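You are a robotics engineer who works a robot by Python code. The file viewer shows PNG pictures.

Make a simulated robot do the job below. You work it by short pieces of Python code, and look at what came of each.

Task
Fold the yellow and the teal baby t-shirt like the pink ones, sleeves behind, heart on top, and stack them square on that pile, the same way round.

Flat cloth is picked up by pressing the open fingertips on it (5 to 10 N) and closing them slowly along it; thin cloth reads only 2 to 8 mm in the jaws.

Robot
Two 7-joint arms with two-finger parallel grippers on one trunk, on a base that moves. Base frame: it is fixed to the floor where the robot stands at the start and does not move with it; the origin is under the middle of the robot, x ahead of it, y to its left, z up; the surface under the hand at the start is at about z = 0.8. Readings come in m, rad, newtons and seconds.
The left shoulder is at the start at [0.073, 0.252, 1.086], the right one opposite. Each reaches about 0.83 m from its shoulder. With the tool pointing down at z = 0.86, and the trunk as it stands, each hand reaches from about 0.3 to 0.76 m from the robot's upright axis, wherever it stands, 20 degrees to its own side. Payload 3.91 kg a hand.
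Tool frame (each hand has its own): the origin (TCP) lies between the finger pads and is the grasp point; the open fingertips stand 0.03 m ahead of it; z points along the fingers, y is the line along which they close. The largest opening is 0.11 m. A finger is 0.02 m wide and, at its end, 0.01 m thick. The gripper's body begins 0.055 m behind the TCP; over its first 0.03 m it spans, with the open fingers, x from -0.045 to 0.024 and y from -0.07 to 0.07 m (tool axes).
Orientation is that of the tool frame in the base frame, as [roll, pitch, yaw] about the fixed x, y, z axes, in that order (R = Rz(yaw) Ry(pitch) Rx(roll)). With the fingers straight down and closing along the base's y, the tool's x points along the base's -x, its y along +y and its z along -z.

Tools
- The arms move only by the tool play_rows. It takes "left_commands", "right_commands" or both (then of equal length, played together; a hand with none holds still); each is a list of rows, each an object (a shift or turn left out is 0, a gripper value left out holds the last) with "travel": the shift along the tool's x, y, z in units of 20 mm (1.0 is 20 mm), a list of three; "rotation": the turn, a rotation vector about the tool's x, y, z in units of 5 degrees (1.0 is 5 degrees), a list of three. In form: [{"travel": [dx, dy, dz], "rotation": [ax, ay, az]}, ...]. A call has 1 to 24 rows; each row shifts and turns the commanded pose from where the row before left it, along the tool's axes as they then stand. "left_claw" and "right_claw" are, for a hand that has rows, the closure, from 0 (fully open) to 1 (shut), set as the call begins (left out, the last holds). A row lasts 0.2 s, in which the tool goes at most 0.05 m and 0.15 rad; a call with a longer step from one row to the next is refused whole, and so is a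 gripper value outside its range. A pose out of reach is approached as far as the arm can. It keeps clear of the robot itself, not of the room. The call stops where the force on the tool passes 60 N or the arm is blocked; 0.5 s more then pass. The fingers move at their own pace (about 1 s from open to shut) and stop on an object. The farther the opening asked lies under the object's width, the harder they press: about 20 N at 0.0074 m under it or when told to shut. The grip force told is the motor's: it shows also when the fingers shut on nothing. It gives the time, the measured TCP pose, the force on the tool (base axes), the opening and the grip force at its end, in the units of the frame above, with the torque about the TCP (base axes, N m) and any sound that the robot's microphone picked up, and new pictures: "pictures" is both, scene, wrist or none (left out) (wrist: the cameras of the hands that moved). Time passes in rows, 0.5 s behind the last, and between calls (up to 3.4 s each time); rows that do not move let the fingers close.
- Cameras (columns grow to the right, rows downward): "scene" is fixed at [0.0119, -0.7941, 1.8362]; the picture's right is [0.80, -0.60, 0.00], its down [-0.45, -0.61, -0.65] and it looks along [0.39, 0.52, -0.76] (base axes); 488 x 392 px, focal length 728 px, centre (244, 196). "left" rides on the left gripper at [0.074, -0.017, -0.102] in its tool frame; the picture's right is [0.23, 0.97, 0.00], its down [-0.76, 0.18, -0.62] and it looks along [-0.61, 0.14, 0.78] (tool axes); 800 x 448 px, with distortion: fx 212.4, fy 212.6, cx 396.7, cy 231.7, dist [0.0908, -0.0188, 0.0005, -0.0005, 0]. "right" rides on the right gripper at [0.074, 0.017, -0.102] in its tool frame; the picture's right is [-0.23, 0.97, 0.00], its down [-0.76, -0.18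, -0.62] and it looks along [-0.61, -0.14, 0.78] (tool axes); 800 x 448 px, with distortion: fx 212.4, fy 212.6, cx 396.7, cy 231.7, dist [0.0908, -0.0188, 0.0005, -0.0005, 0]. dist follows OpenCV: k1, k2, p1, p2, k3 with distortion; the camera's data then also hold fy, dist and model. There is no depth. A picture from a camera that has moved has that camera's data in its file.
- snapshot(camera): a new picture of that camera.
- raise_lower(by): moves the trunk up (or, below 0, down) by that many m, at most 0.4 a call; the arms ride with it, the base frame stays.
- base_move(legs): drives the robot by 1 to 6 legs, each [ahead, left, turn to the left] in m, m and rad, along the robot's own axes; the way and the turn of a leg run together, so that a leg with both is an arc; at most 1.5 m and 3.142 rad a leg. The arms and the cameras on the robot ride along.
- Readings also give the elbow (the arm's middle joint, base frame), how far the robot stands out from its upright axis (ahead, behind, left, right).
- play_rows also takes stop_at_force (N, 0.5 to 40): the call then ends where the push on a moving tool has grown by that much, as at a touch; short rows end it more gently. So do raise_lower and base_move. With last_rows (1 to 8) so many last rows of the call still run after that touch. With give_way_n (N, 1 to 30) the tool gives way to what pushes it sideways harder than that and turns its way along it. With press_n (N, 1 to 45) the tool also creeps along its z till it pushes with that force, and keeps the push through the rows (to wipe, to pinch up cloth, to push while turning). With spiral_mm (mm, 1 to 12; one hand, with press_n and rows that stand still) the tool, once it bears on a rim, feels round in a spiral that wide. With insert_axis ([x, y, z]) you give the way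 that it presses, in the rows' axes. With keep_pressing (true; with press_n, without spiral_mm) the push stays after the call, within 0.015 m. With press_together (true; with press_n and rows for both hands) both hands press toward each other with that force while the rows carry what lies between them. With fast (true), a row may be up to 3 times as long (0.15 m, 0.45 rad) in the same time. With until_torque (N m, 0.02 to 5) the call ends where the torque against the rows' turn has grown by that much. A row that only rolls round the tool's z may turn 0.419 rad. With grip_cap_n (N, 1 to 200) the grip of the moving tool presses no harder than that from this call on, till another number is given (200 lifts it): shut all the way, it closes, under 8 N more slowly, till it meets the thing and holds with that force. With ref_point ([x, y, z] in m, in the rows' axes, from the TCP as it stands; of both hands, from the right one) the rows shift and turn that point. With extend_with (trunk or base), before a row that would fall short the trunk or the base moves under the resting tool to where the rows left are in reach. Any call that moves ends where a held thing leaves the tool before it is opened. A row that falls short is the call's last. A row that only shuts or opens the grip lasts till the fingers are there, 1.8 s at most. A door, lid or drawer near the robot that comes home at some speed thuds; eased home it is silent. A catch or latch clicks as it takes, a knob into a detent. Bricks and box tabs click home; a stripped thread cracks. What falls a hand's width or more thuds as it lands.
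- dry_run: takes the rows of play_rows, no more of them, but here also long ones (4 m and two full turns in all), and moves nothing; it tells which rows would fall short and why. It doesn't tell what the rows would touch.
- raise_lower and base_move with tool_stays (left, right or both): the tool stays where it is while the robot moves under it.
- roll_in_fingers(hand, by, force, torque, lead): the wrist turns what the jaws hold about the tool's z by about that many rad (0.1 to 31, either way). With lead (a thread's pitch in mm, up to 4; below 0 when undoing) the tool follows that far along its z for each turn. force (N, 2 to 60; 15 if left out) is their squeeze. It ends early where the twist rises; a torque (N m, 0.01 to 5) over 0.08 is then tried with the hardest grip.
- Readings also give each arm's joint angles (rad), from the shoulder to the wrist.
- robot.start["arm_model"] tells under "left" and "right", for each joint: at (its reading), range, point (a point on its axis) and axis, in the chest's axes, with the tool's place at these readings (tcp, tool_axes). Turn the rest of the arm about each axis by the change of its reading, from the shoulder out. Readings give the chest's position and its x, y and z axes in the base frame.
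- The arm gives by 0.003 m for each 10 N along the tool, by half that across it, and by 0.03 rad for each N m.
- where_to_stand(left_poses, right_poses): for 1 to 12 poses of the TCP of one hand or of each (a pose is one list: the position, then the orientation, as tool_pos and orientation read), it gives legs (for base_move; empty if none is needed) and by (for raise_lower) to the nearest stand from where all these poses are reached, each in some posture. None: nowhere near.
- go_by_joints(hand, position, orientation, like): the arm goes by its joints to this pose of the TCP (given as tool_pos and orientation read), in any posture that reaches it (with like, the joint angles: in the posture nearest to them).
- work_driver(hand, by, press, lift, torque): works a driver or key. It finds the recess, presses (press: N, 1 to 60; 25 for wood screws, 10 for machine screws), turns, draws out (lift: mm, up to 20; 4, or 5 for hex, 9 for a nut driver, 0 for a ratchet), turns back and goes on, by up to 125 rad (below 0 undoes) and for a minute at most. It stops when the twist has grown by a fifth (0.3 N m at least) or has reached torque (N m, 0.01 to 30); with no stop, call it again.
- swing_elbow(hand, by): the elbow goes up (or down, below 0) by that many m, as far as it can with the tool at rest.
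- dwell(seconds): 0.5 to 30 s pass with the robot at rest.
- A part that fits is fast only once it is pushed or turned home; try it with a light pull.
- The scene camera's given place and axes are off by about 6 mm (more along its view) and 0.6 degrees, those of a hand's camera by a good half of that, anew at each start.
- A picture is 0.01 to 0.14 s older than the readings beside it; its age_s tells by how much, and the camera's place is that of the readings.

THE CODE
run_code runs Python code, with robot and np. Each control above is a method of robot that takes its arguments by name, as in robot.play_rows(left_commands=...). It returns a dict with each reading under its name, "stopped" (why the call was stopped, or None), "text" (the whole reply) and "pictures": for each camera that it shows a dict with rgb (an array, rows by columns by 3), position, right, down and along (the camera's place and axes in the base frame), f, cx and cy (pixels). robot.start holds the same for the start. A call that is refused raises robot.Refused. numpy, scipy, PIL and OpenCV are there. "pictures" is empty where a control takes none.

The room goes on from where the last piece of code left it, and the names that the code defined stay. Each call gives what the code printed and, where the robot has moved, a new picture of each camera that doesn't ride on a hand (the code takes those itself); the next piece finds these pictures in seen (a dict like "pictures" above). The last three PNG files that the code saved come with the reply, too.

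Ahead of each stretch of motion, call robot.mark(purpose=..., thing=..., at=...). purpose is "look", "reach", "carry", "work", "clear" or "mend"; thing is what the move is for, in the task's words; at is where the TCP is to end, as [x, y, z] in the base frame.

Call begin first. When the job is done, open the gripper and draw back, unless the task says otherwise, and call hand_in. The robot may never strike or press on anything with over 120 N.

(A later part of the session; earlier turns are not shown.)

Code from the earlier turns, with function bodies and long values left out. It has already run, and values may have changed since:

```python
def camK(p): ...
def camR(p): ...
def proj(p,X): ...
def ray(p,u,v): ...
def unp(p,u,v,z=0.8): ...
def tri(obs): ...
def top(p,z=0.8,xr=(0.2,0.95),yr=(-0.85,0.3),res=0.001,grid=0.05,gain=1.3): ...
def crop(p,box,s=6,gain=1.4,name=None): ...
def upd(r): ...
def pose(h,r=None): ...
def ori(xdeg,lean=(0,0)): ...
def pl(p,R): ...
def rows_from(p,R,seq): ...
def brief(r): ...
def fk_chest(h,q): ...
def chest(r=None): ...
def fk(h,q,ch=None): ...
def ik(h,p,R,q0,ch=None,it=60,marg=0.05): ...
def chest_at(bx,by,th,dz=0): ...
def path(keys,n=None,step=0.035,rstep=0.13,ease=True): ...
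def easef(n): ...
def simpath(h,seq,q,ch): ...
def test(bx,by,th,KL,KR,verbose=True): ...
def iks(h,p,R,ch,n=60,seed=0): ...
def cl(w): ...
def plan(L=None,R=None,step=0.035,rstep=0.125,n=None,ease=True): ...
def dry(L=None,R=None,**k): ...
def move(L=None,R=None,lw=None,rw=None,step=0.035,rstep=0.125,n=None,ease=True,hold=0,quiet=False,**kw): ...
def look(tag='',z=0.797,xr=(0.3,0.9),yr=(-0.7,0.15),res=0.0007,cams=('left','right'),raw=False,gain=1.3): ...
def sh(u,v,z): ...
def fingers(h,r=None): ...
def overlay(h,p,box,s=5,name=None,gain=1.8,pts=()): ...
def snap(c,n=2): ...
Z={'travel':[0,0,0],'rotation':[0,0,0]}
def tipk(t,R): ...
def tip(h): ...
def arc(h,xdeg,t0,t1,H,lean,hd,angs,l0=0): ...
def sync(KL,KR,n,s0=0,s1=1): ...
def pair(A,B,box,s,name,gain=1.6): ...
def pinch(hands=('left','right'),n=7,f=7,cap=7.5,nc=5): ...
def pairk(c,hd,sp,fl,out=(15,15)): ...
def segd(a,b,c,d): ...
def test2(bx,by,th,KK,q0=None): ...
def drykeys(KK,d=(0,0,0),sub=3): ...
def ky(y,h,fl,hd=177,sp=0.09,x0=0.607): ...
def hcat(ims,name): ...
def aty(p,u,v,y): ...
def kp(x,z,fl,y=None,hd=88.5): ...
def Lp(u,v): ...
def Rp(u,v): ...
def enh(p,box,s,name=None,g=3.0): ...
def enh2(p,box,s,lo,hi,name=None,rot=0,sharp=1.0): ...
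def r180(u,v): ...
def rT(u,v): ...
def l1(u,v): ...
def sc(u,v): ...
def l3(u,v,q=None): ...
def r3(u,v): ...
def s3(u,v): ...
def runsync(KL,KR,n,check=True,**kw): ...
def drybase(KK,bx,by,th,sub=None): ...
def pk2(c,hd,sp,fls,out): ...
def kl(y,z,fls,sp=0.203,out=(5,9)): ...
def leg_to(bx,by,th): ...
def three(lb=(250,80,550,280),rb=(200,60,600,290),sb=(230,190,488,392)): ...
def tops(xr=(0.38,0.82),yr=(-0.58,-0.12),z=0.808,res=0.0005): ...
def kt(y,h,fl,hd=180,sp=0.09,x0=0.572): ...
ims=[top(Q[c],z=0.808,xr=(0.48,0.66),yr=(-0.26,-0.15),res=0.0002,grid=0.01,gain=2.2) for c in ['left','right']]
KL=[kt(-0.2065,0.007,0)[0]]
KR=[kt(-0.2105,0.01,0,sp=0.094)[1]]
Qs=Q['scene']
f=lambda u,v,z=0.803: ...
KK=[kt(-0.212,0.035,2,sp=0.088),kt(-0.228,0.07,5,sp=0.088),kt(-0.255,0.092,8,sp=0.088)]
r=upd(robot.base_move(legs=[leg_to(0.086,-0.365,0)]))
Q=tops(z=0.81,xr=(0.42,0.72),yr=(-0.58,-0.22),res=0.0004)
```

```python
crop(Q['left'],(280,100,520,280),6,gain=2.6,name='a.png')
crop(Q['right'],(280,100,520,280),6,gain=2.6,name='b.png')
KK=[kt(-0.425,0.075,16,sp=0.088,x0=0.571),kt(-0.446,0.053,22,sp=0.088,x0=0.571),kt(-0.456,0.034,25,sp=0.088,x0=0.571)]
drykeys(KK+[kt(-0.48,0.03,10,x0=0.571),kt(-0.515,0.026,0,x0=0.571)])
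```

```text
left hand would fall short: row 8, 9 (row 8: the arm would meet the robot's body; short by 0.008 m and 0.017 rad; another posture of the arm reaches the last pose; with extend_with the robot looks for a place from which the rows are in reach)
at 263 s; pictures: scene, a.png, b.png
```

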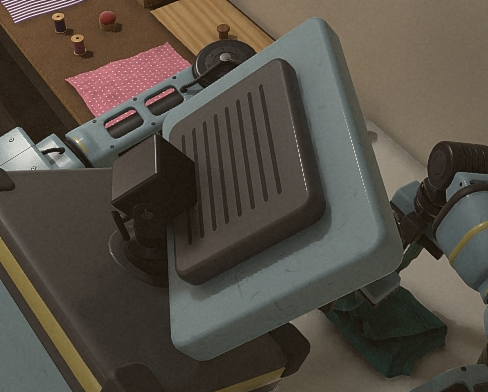

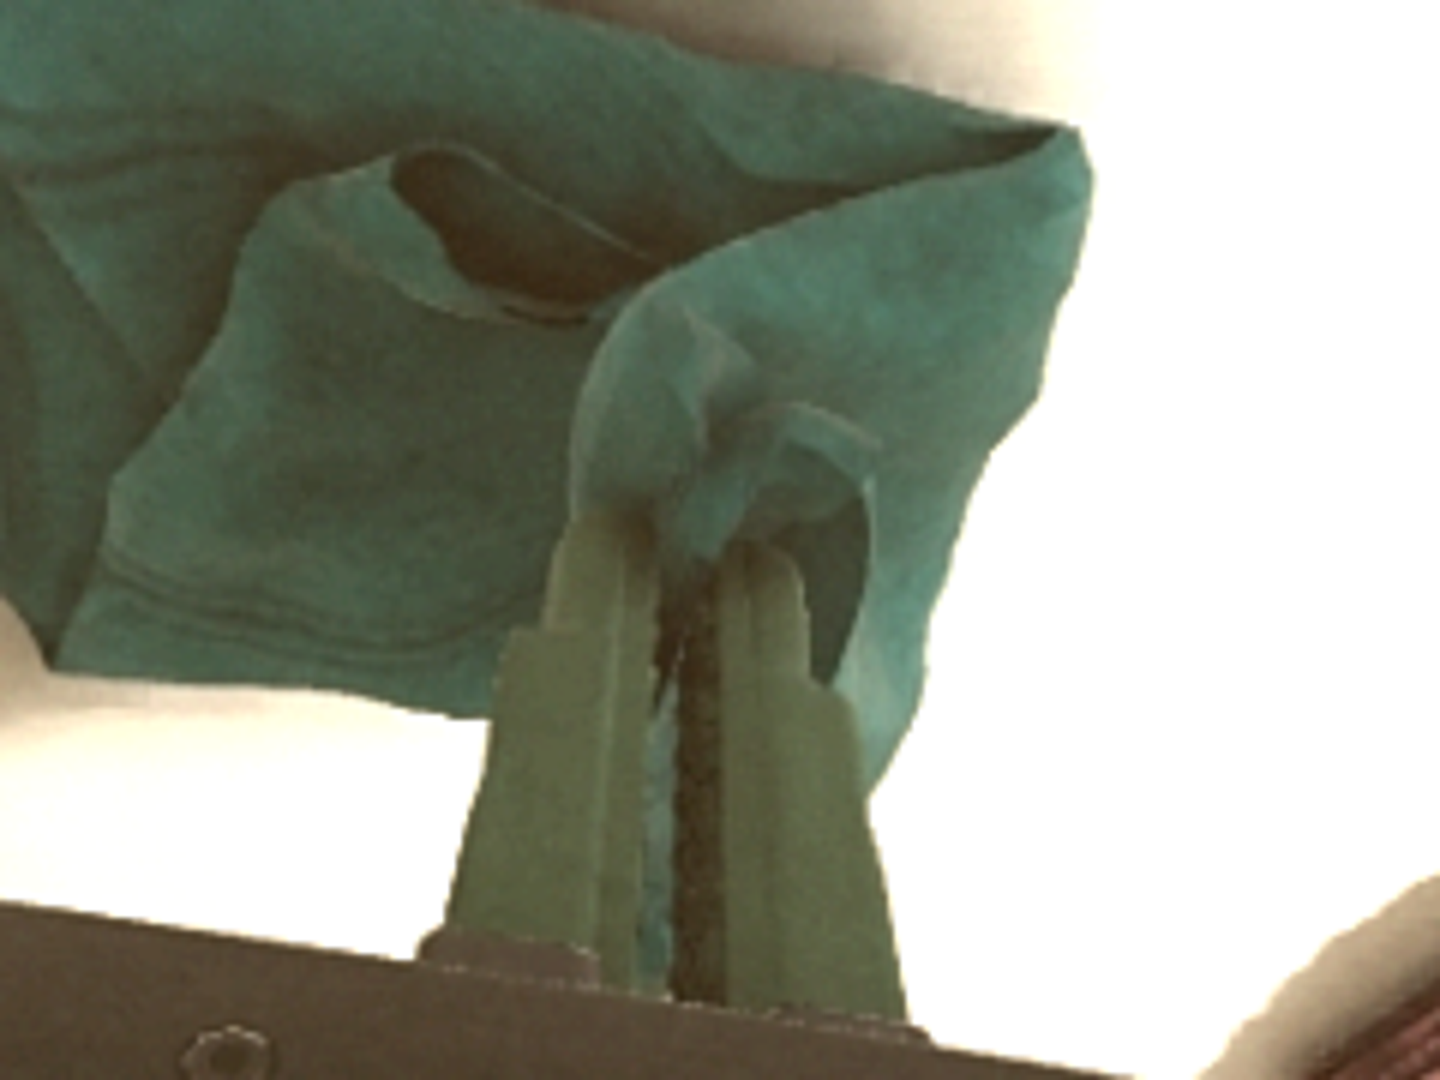

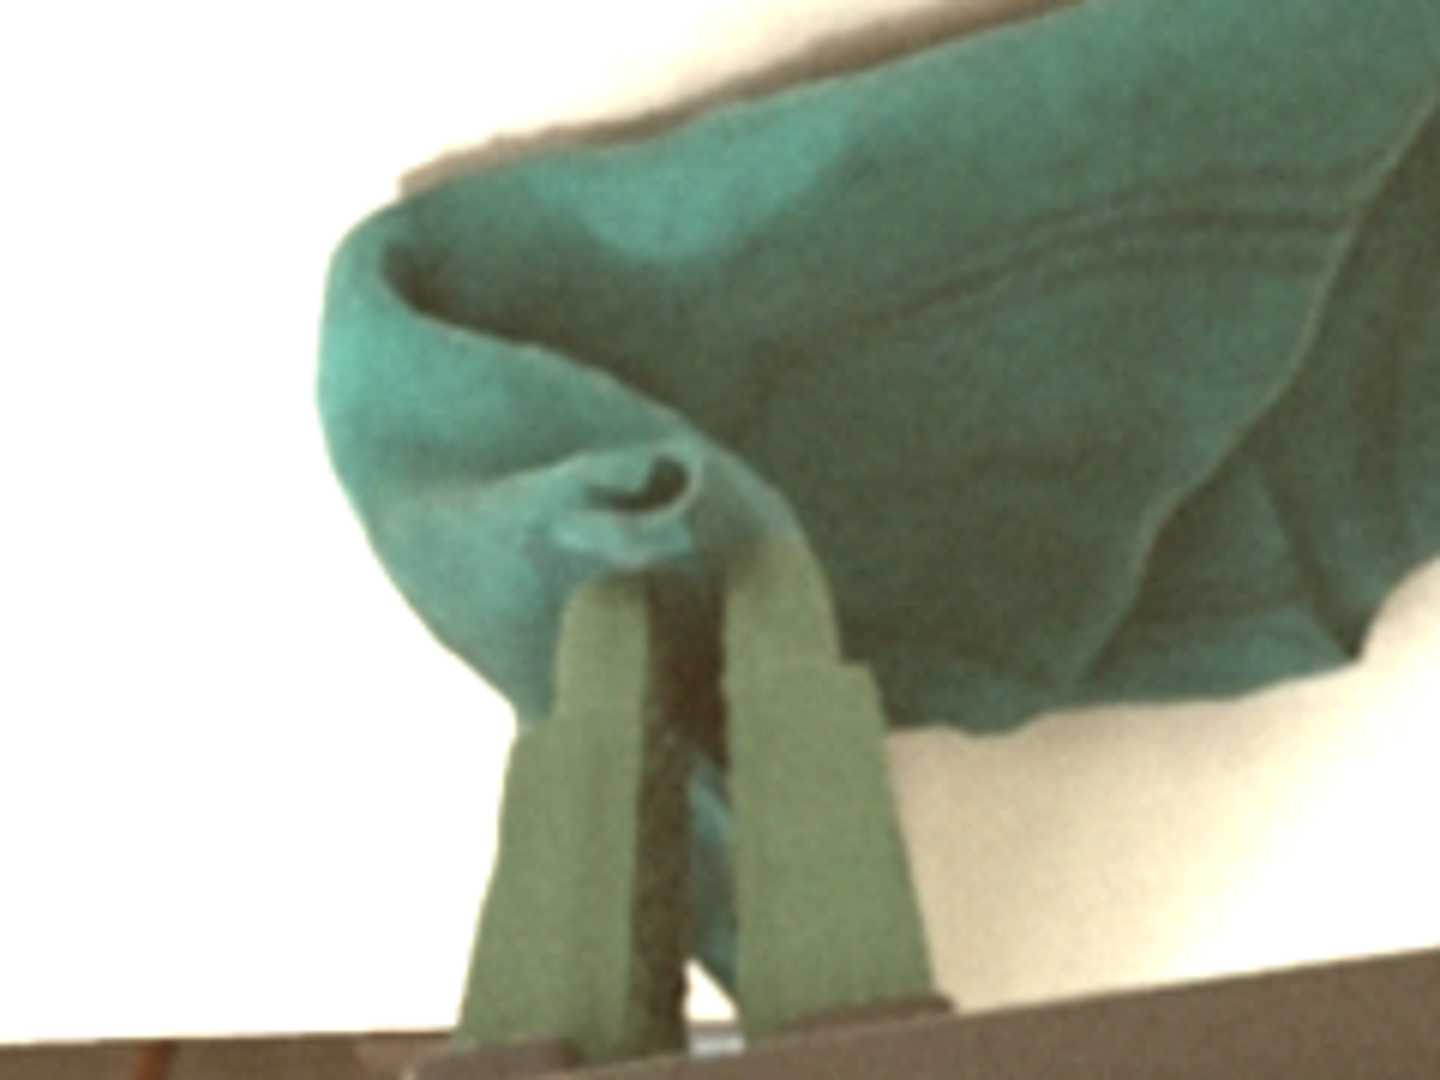

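```python
for fl in (22,20,18):
    KK=[kt(-0.425,0.075,14,sp=0.088,x0=0.571),kt(-0.446,0.053,fl,sp=0.088,x0=0.571),kt(-0.456,0.034,fl,sp=0.088,x0=0.571)]
    a=sync([k[0] for k in KK],[k[1] for k in KK],9); t=robot.dry_run(**a)['text']; print(fl,t[:100])
    if 'every row' in t: break
robot.mark(purpose='work',thing='teal baby t-shirt',at=KK[-1][0][0].round(3).tolist())
r=runsync([k[0] for k in KK],[k[1] for k in KK],9)
Q=three(lb=(200,60,600,300),rb=(200,60,600,300))
```

```text
22 left hand would fall short: row 6 (row 6: the arm would meet the robot's body; short by 0.01 m and 0
20 every row is in reach
every row is in reach 2.6 0.014
t 265.3 stopped None base [0.084, -0.3601, -0.003] out [0.66, 0.31, 0.32, 0.47]
left [ 0.5201 -0.4665  0.8659] [2.784 0.218 3.061] F [-0.1, 0.3, 0.0] w 0.0051 g 8.2 elb [0.4721, -0.223, 1.0749] q [2.077, -0.262, -1.688, 1.389, 1.353, -1.819, 1.599]
right [ 0.6212 -0.467   0.8668] [-2.782  0.215  0.081] F [0.3, 1.2, 0.1] w 0.0071 g 7.6 elb [0.4561, -0.758, 1.0457] q [1.96, 0.543, -1.489, 1.475, 1.841, -1.433, -2.283]
at 266 s; pictures: scene, a.png, b.png, c.png
```

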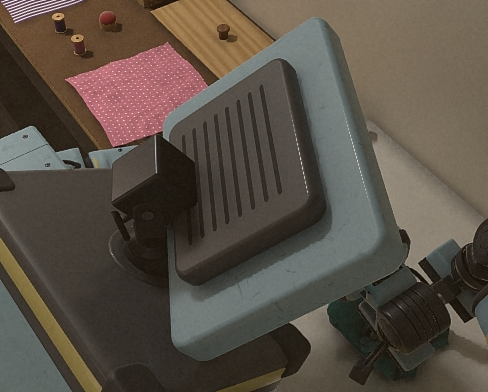

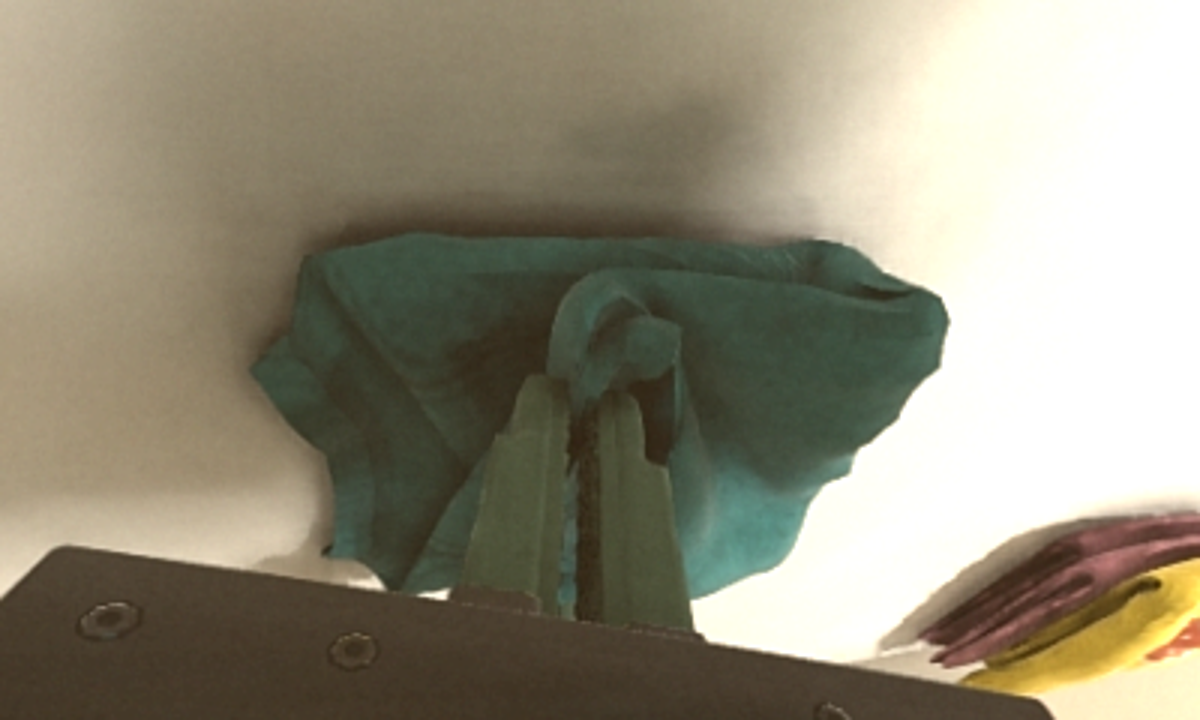

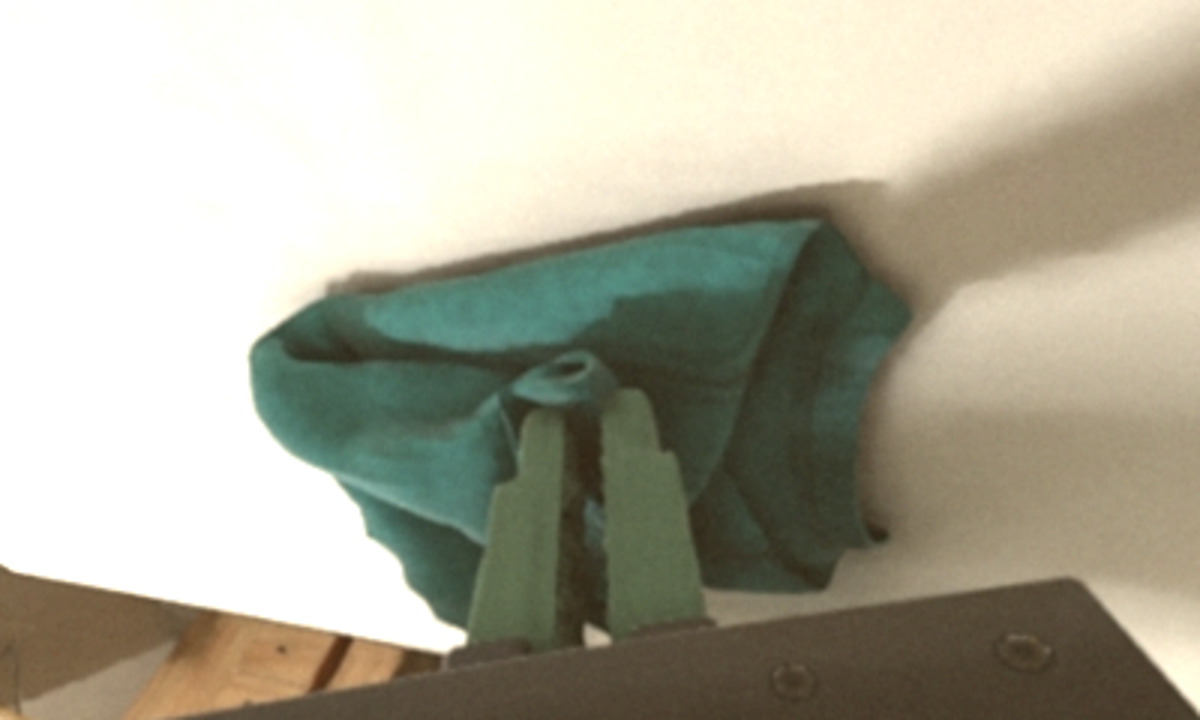

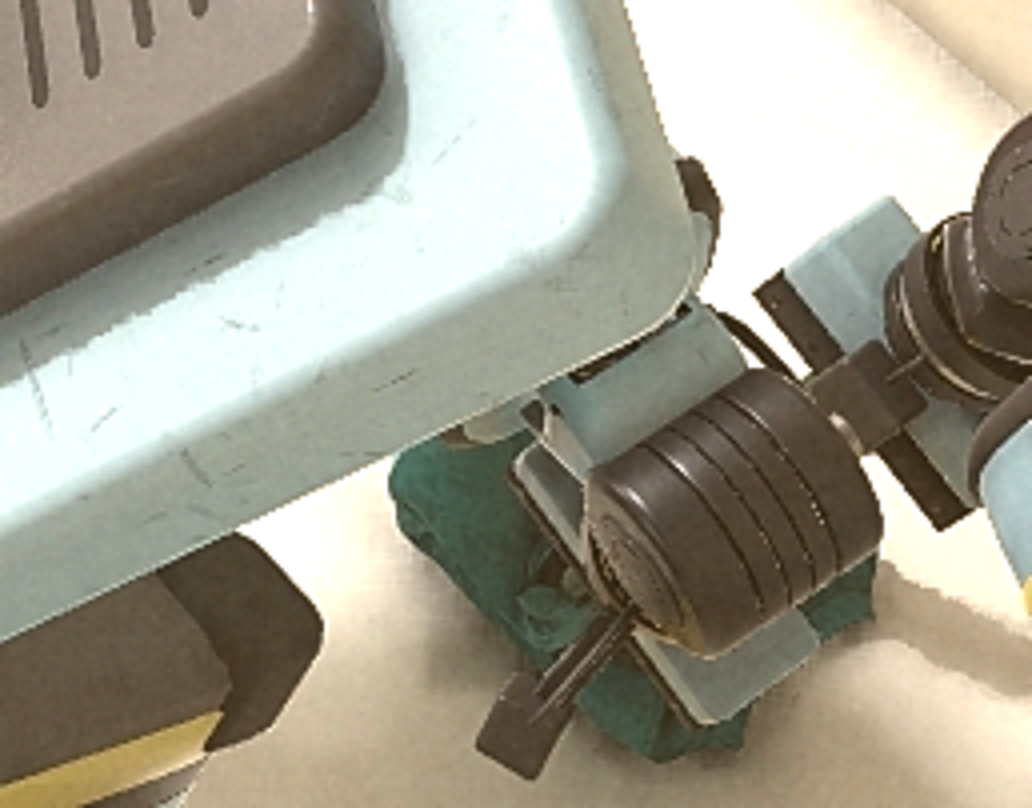

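```python
l=lambda u,v:(Q['left'],200+u/3-.5,60+v/3-.5); rr=lambda u,v:(Q['right'],200+u/3-.5,60+v/3-.5)
print('near shoulder',tri([l(305,257),rr(828,588)]))
print('far shoulder',tri([l(400,592),rr(822,220)]))
print('near collar',tri([l(250,370),rr(888,540)]))
print('far collar',tri([l(325,555),rr(910,320)]))
for z in (0.81,0.82,0.83): print(z,'foldL',unp(*l(947,320),z).round(3),'foldR',unp(*rr(250,365),z).round(3))
print(tip('left'),tip('right'))
ims=[top(Q[c],z=0.82,xr=(0.46,0.68),yr=(-0.56,-0.28),res=0.0004,grid=0.02,gain=2.4) for c in ['left','right']]
hcat(ims,'a.png')
```

```text
near shoulder (array([ 0.50830124, -0.51112371,  0.80921409]), [0.0013749331776421027, 0.0013749331776419437])
far shoulder (array([ 0.64572477, -0.49778903,  0.80985778]), [0.005035108327583526, 0.005035108327583377])
near collar (array([ 0.53920605, -0.52633617,  0.80751753]), [0.0015558057885428872, 0.0015558057885427781])
far collar (array([ 0.62042663, -0.51909528,  0.80680934]), [0.0028566443678855547, 0.0028566443678857893])
0.81 foldL [ 0.522 -0.324  0.81 ] foldR [ 0.605 -0.32   0.81 ]
0.82 foldL [ 0.515 -0.338  0.82 ] foldR [ 0.614 -0.335  0.82 ]
0.83 foldL [ 0.507 -0.352  0.83 ] foldR [ 0.623 -0.35   0.83 ]
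[ 0.52700351 -0.45652278  0.83846286] [ 0.61437442 -0.45696257  0.83936532]
at 266 s; pictures: a.png
```

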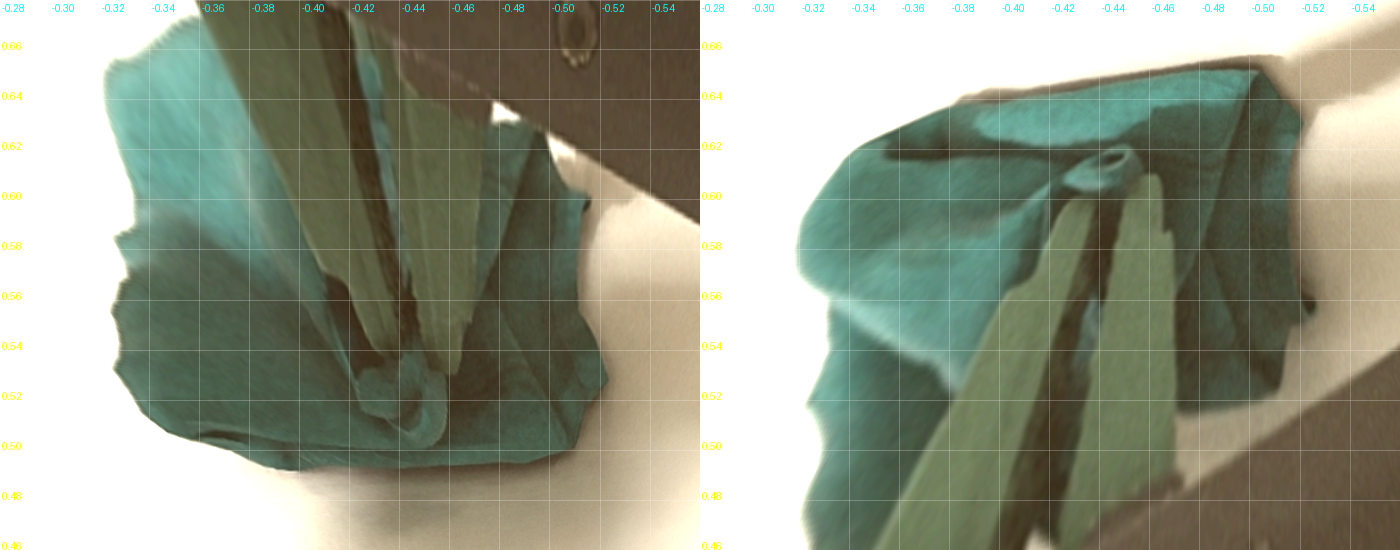

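```python
K=kt(-0.466,0.031,15,hd=184,sp=0.089,x0=0.574)
KK=[kt(-0.486,0.025,2,hd=184,x0=0.5755),kt(-0.51,0.019,-8,hd=184,x0=0.577),kt(-0.535,0.018,-10,hd=184,x0=0.579),kt(-0.535,0.05,-10,hd=184,x0=0.579),kt(-0.47,0.095,-10,hd=184,x0=0.574),kt(-0.40,0.10,-10,hd=184,x0=0.57)]
drykeys([K]+KK)
```

```text
every row is in reach
at 269 s; pictures: scene
```

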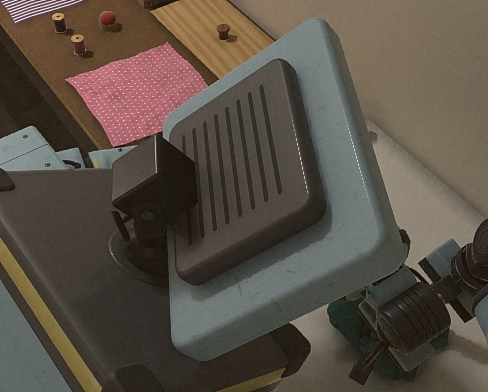

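```python
robot.mark(purpose='work',thing='teal baby t-shirt',at=KK[2][0][0].round(3).tolist())
r=move(L=[K[0]],R=[K[1]],n=3,quiet=True)
r=upd(robot.play_rows(left_commands=[Z]*2,right_commands=[Z]*2,left_claw=cl(0.034),right_claw=cl(0.034)))
r=runsync([k[0] for k in KK[:3]],[k[1] for k in KK[:3]],10)
Q=three(lb=(200,60,600,300),rb=(200,60,600,300))
```

```text
every row is in reach 4.7 0.008
t 274.0 stopped None base [0.084, -0.3601, -0.003] out [0.67, 0.31, 0.32, 0.44]
left [ 0.5269 -0.5334  0.8516] [-2.963  0.224 -3.03 ] F [0.1, 0.0, -0.3] w 0.0342 g 0.0 elb [0.4782, -0.196, 1.036] q [1.96, -0.176, -1.576, 1.477, 1.171, -1.445, 1.759]
right [ 0.63   -0.5256  0.851 ] [2.962 0.223 0.039] F [0.2, 0.6, 0.3] w 0.0342 g 0.1 elb [0.474, -0.7231, 1.08] q [2.112, 0.429, -1.73, 1.4, 1.669, -1.693, -2.232]
at 274 s; pictures: scene, a.png, b.png, c.png
```

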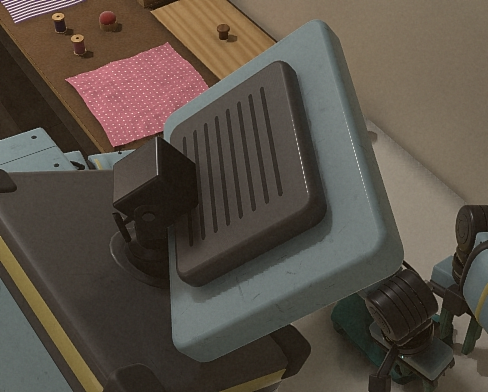

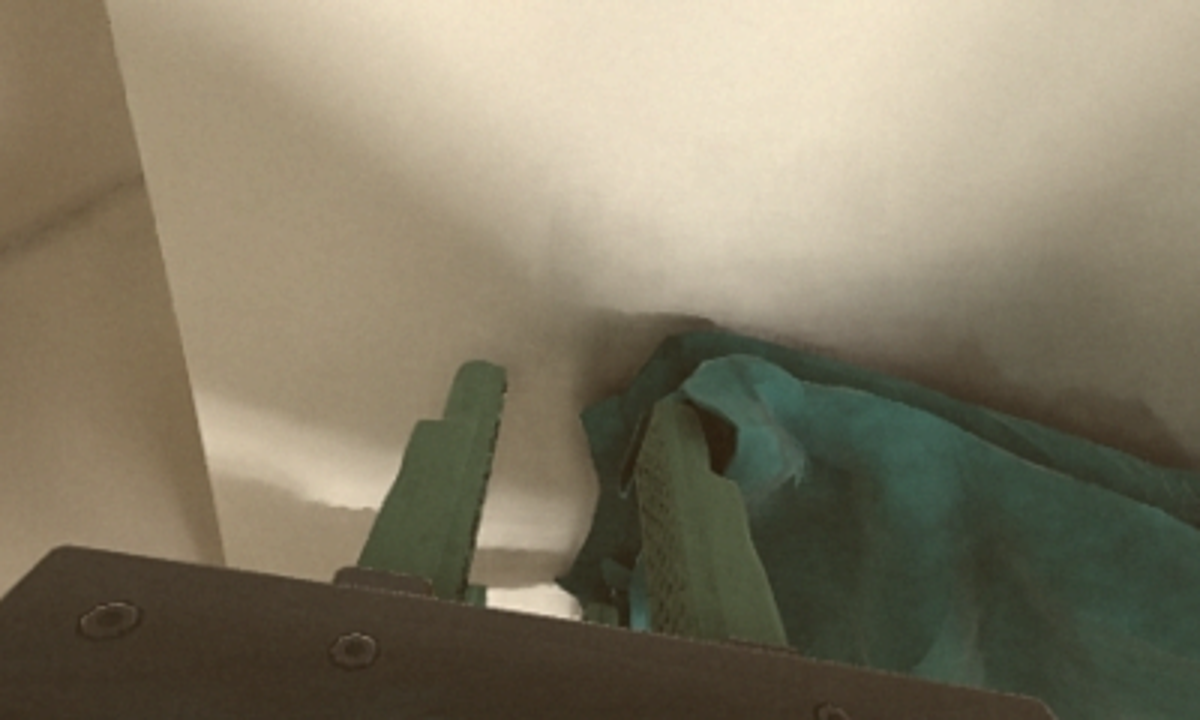

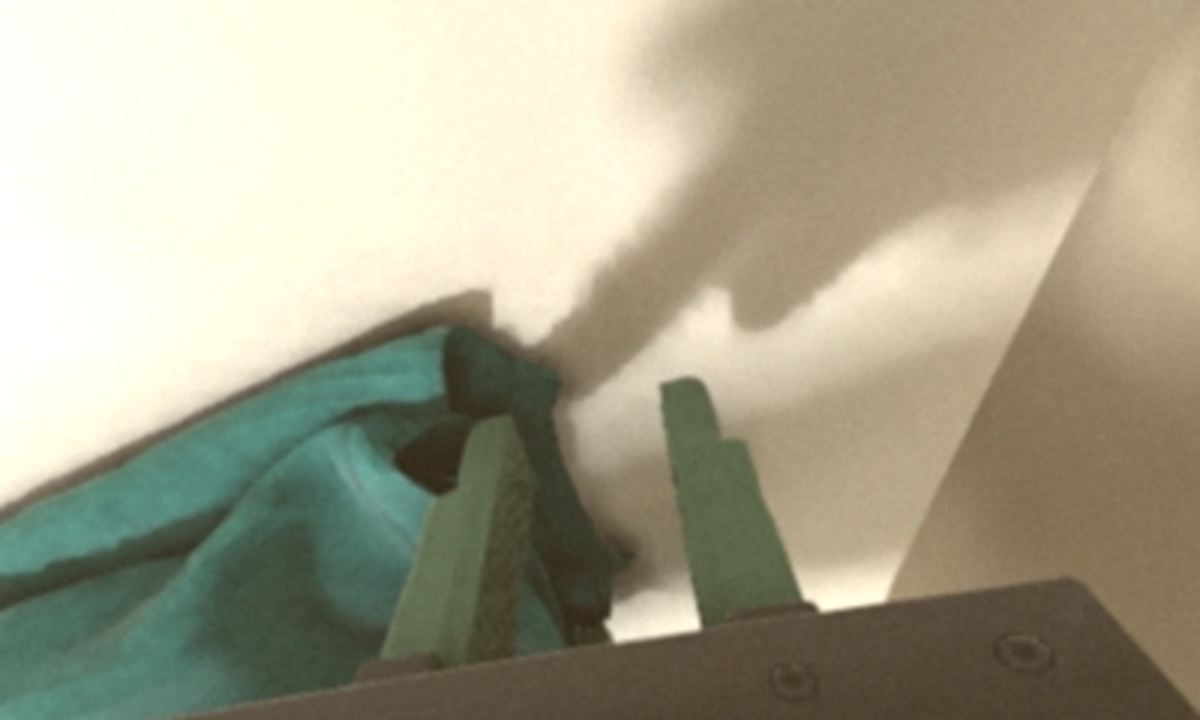

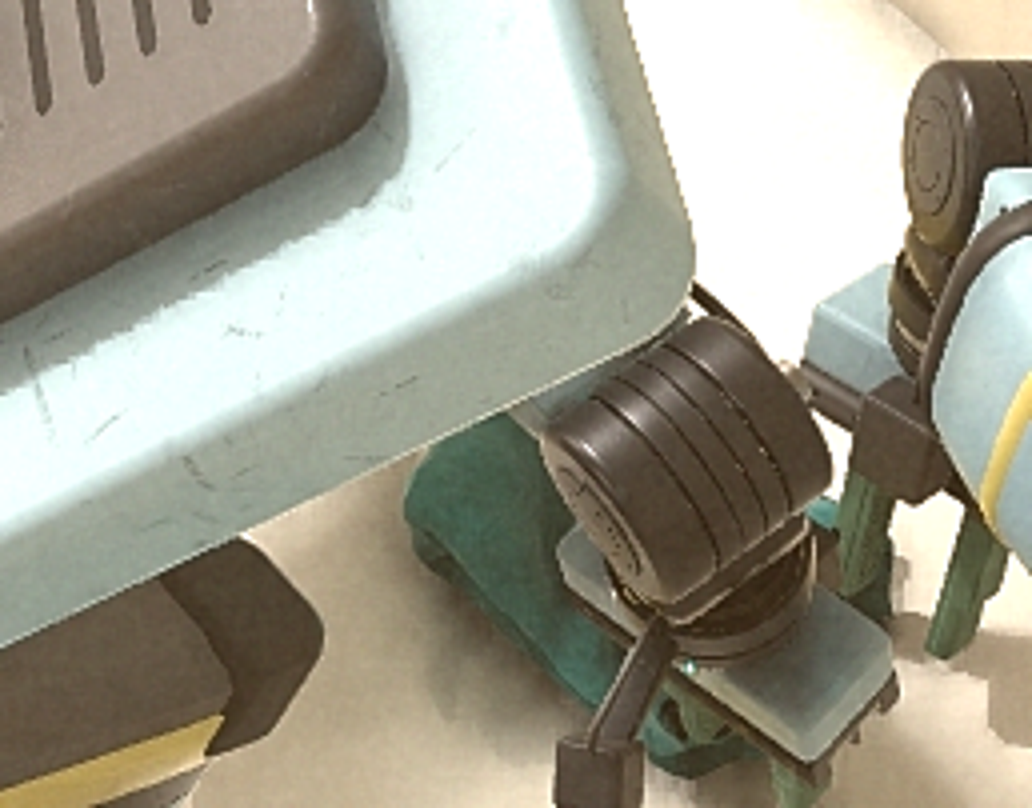

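```python
KK=[kt(-0.548,0.035,-10,hd=184,x0=0.58),kt(-0.535,0.075,-10,hd=184,x0=0.579),kt(-0.47,0.10,-10,hd=184,x0=0.574),kt(-0.40,0.10,-10,hd=184,x0=0.57)]
robot.mark(purpose='reach',thing='teal baby t-shirt',at=KK[-1][0][0].round(3).tolist())
r=runsync([k[0] for k in KK],[k[1] for k in KK],11)
Q={c:snap(c,3) for c in ['left','right']}; Q['scene']=snap('scene',3)
ims=[top(Q[c],z=0.82,xr=(0.46,0.68),yr=(-0.58,-0.30),res=0.0004,grid=0.02,gain=2.4) for c in ['left','right']]
hcat(ims,'a.png')
hcat([crop(Q[c],(250,100,550,300),3,gain=2.4) for c in ['left','right']],'b.png')
crop(Q['scene'],(310,270,480,392),7,gain=2.4,name='c.png')
```

```text
every row is in reach 0.2 0.032
t 276.9 stopped None base [0.084, -0.3602, -0.003] out [0.66, 0.31, 0.36, 0.32]
left [ 0.5179 -0.3987  0.9338] [-2.962  0.222 -3.03 ] F [-0.1, -0.1, -0.2] w 0.0342 g 0.0 elb [0.4888, -0.064, 1.074] q [2.053, 0.222, -1.429, 1.946, 1.311, -1.59, 1.794]
right [ 0.6222 -0.3915  0.9336] [2.965 0.227 0.021] F [0.4, 0.5, -0.2] w 0.0342 g 0.0 elb [0.4911, -0.6129, 1.117] q [2.201, 0.093, -1.632, 1.171, 1.787, -1.824, -2.096]
at 277 s; pictures: scene, a.png, b.png, c.png
```

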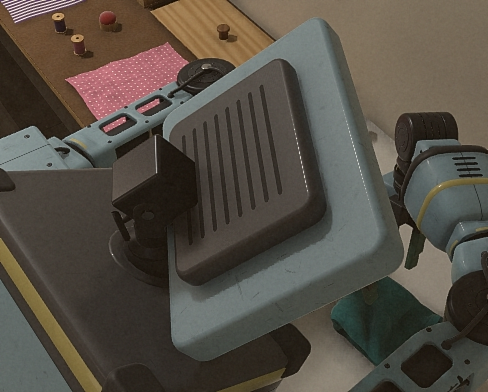

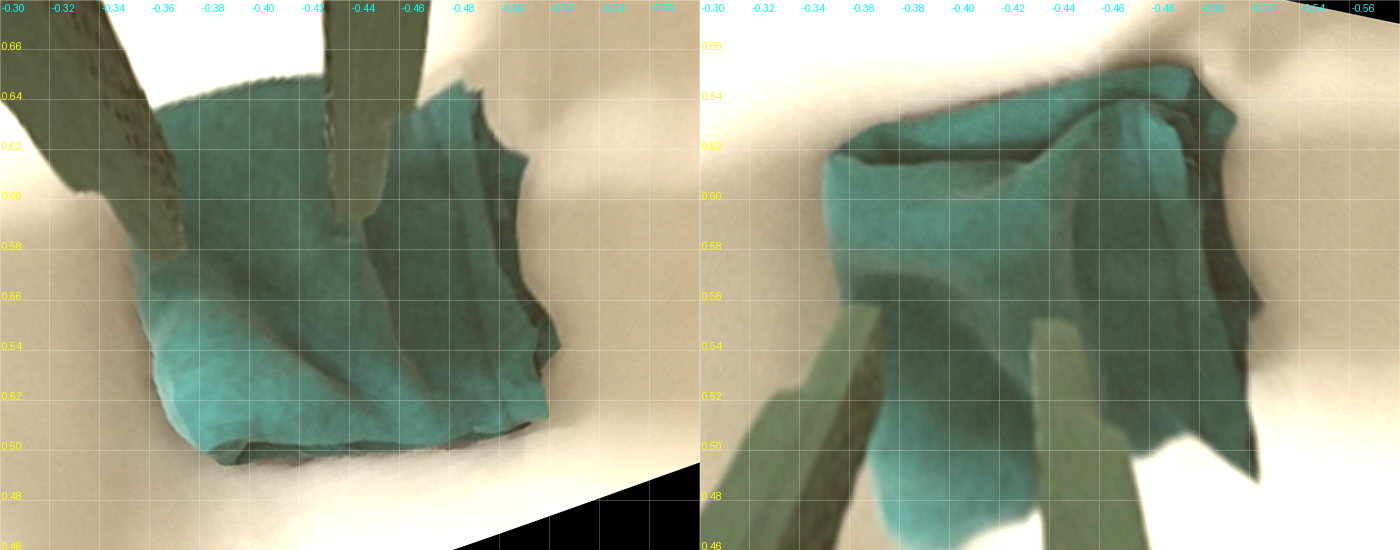

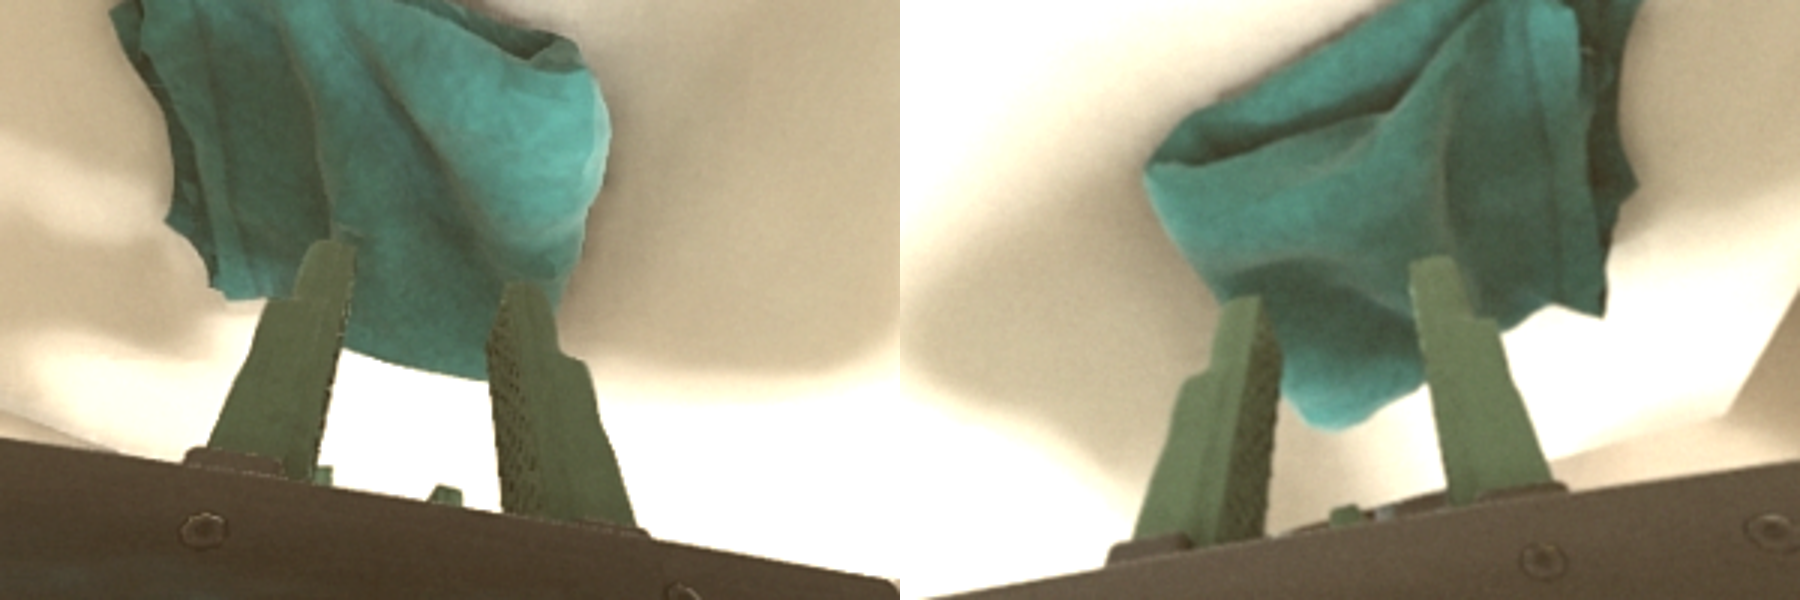

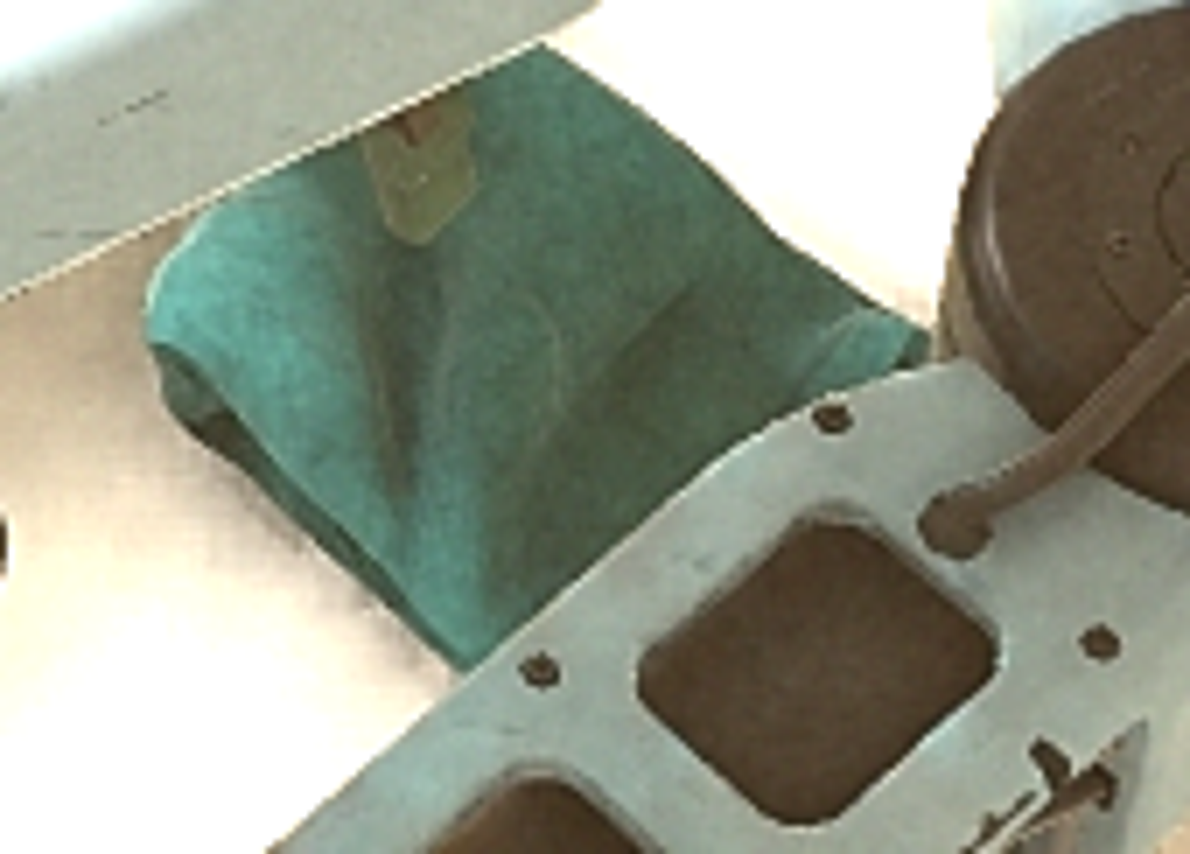

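```python
HD=186.3
def kf(d,h,fl=-10,sp=0.088,hd=HD): 
    c=np.array([0.5625,-0.355])+d*np.array([np.cos(np.radians(hd+90)),np.sin(np.radians(hd+90))])
    return pairk([c[0],c[1],0.805+h],hd,sp,fl,(13,13))
K=kf(0.012,0.042)
robot.mark(purpose='reach',thing='teal baby t-shirt',at=K[0][0].round(3).tolist())
dry(L=[K[0]],R=[K[1]])
r=move(L=[K[0]],R=[K[1]],lw=0.04,rw=0.04,step=0.02)
Q={c:snap(c,3) for c in ['left','right']}
ims=[top(Q[c],z=0.815,xr=(0.47,0.67),yr=(-0.45,-0.32),res=0.0002,grid=0.01,gain=2.4) for c in ['left','right']]
hcat(ims,'a.png')
hcat([crop(Q[c],(220,60,580,280),3,gain=2.4) for c in ['left','right']],'b.png')
for h in ['left','right']: print([f.mean(0).round(4) for f in map(np.array,fingers(h))])
```

```text
4 rows; every row is in reach
t 278.4 stopped None base [0.084, -0.3601, -0.003] out [0.65, 0.31, 0.38, 0.31]
left [ 0.5133 -0.368   0.876 ] [-2.962  0.223 -2.995] F [-0.1, 0.0, -0.2] w 0.0401 g 0.0 elb [0.4801, -0.0329, 1.0391] q [1.95, 0.318, -1.51, 2.035, 1.182, -1.534, 1.829]
right [ 0.6147 -0.3565  0.8761] [2.958 0.224 0.068] F [-0.3, 0.4, 0.0] w 0.0401 g 0.0 elb [0.4912, -0.58, 1.0869] q [2.114, -0.007, -1.686, 1.107, 1.728, -1.742, -2.117]
[array([ 0.5232, -0.3969,  0.8516]), array([ 0.5179, -0.3478,  0.8428])]
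[array([ 0.6058, -0.3379,  0.8429]), array([ 0.6112, -0.3869,  0.8518])]
at 278 s; pictures: scene, a.png
```

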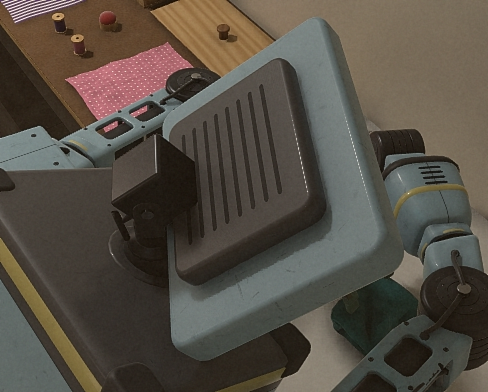

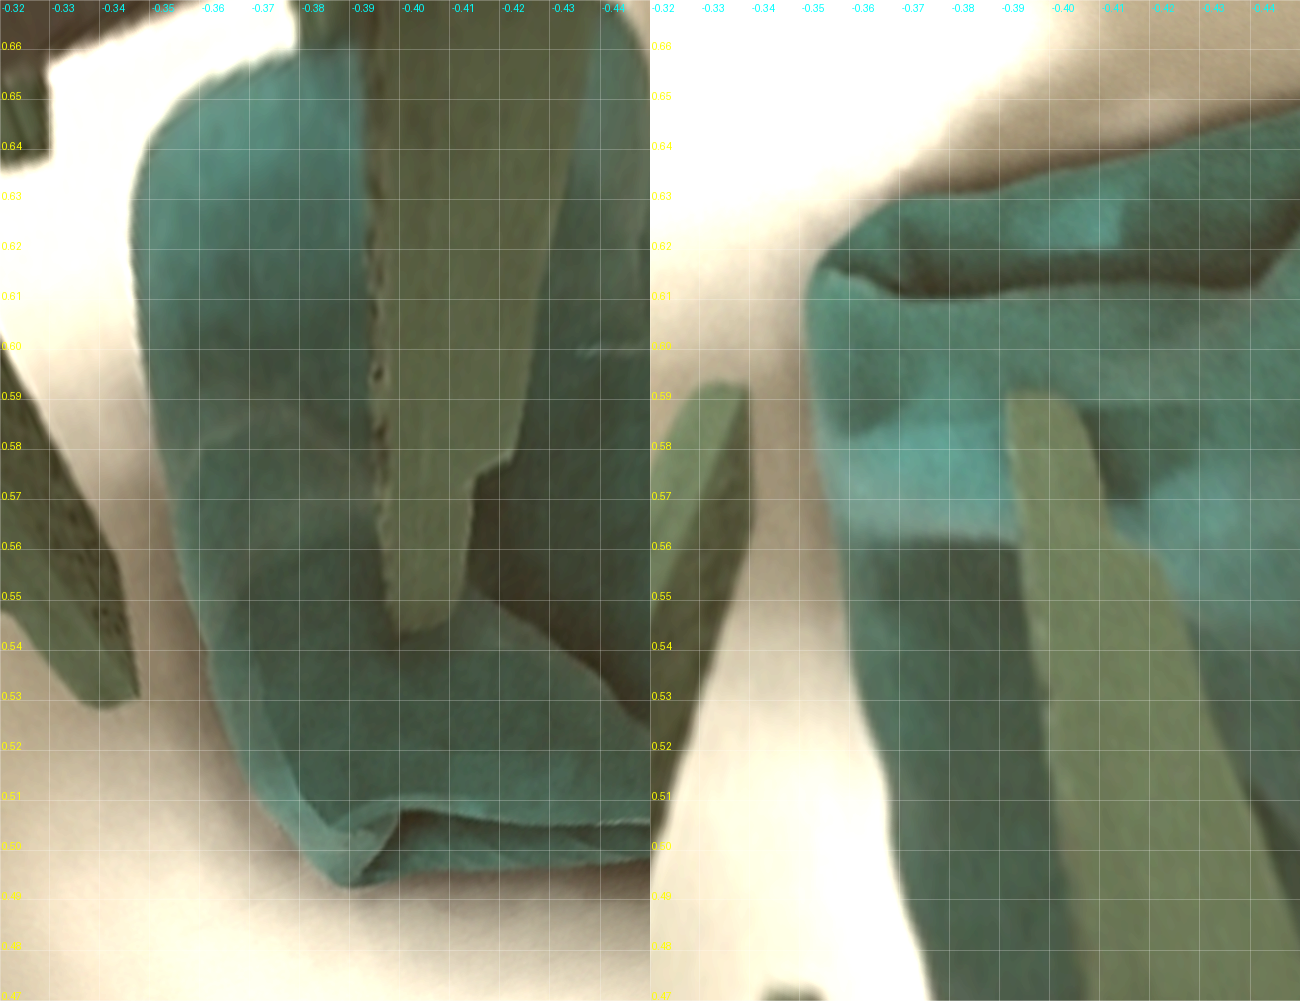

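```python
K=kf(0.0175,0.013,hd=187.5)
robot.mark(purpose='work',thing='teal baby t-shirt',at=kf(0.02,0.0,hd=187.5)[0][0].round(3).tolist())
r=move(L=[K[0]],R=[K[1]],step=0.015,quiet=True)
r=pinch(n=6,f=6.5,cap=9)
Q=three(lb=(200,60,600,300),rb=(200,60,600,300))
print(tip('left'),tip('right'))
```

```text
t 281.2 stopped None base [0.084, -0.3601, -0.003] out [0.65, 0.31, 0.37, 0.31]
left [ 0.5163 -0.375   0.8365] [-2.96   0.225 -2.967] F [-0.4, 0.0, 1.7] w 0.0401 g 0.4 elb [0.4791, -0.04, 1.018] q [1.901, 0.295, -1.576, 1.991, 1.096, -1.484, 1.859]
right [ 0.6123 -0.362   0.8381] [2.965 0.216 0.092] F [1.0, 1.4, 4.5] w 0.0399 g 0.0 elb [0.4909, -0.586, 1.065] q [2.056, 0.012, -1.707, 1.134, 1.674, -1.689, -2.131]
t 282.6 stopped None base [0.0839, -0.3601, -0.003] out [0.65, 0.31, 0.37, 0.31]
left [ 0.5164 -0.3753  0.835 ] [-2.962  0.223 -2.967] F [-1.9, 1.6, 5.4] w 0.0405 g 0.7 elb [0.479, -0.041, 1.017] q [1.897, 0.291, -1.578, 1.986, 1.094, -1.484, 1.857]
right [ 0.6122 -0.362   0.8381] [2.967 0.215 0.092] F [1.2, 0.5, 6.8] w 0.0398 g 0.1 elb [0.4909, -0.5868, 1.0649] q [2.056, 0.014, -1.705, 1.134, 1.674, -1.688, -2.131]
t 286.2 stopped None base [0.0839, -0.3601, -0.003] out [0.65, 0.31, 0.37, 0.31]
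left [ 0.5172 -0.376   0.8356] [-2.955  0.222 -2.969] F [-0.4, -0.4, 7.9] w 0.0134 g 7.9 elb [0.4779, -0.0399, 1.0159] q [1.892, 0.297, -1.571, 1.986, 1.094, -1.48, 1.847]
right [ 0.6112 -0.3627  0.838 ] [2.963 0.215 0.092] F [-0.5, 0.7, 7.0] w 0.0112 g 7.5 elb [0.4911, -0.5869, 1.0638] q [2.054, 0.014, -1.703, 1.138, 1.669, -1.691, -2.128]
[ 0.52455012 -0.38036796  0.80684419] [ 0.60541762 -0.36858546  0.80915688]
at 287 s; pictures: scene, a.png, b.png, c.png
```

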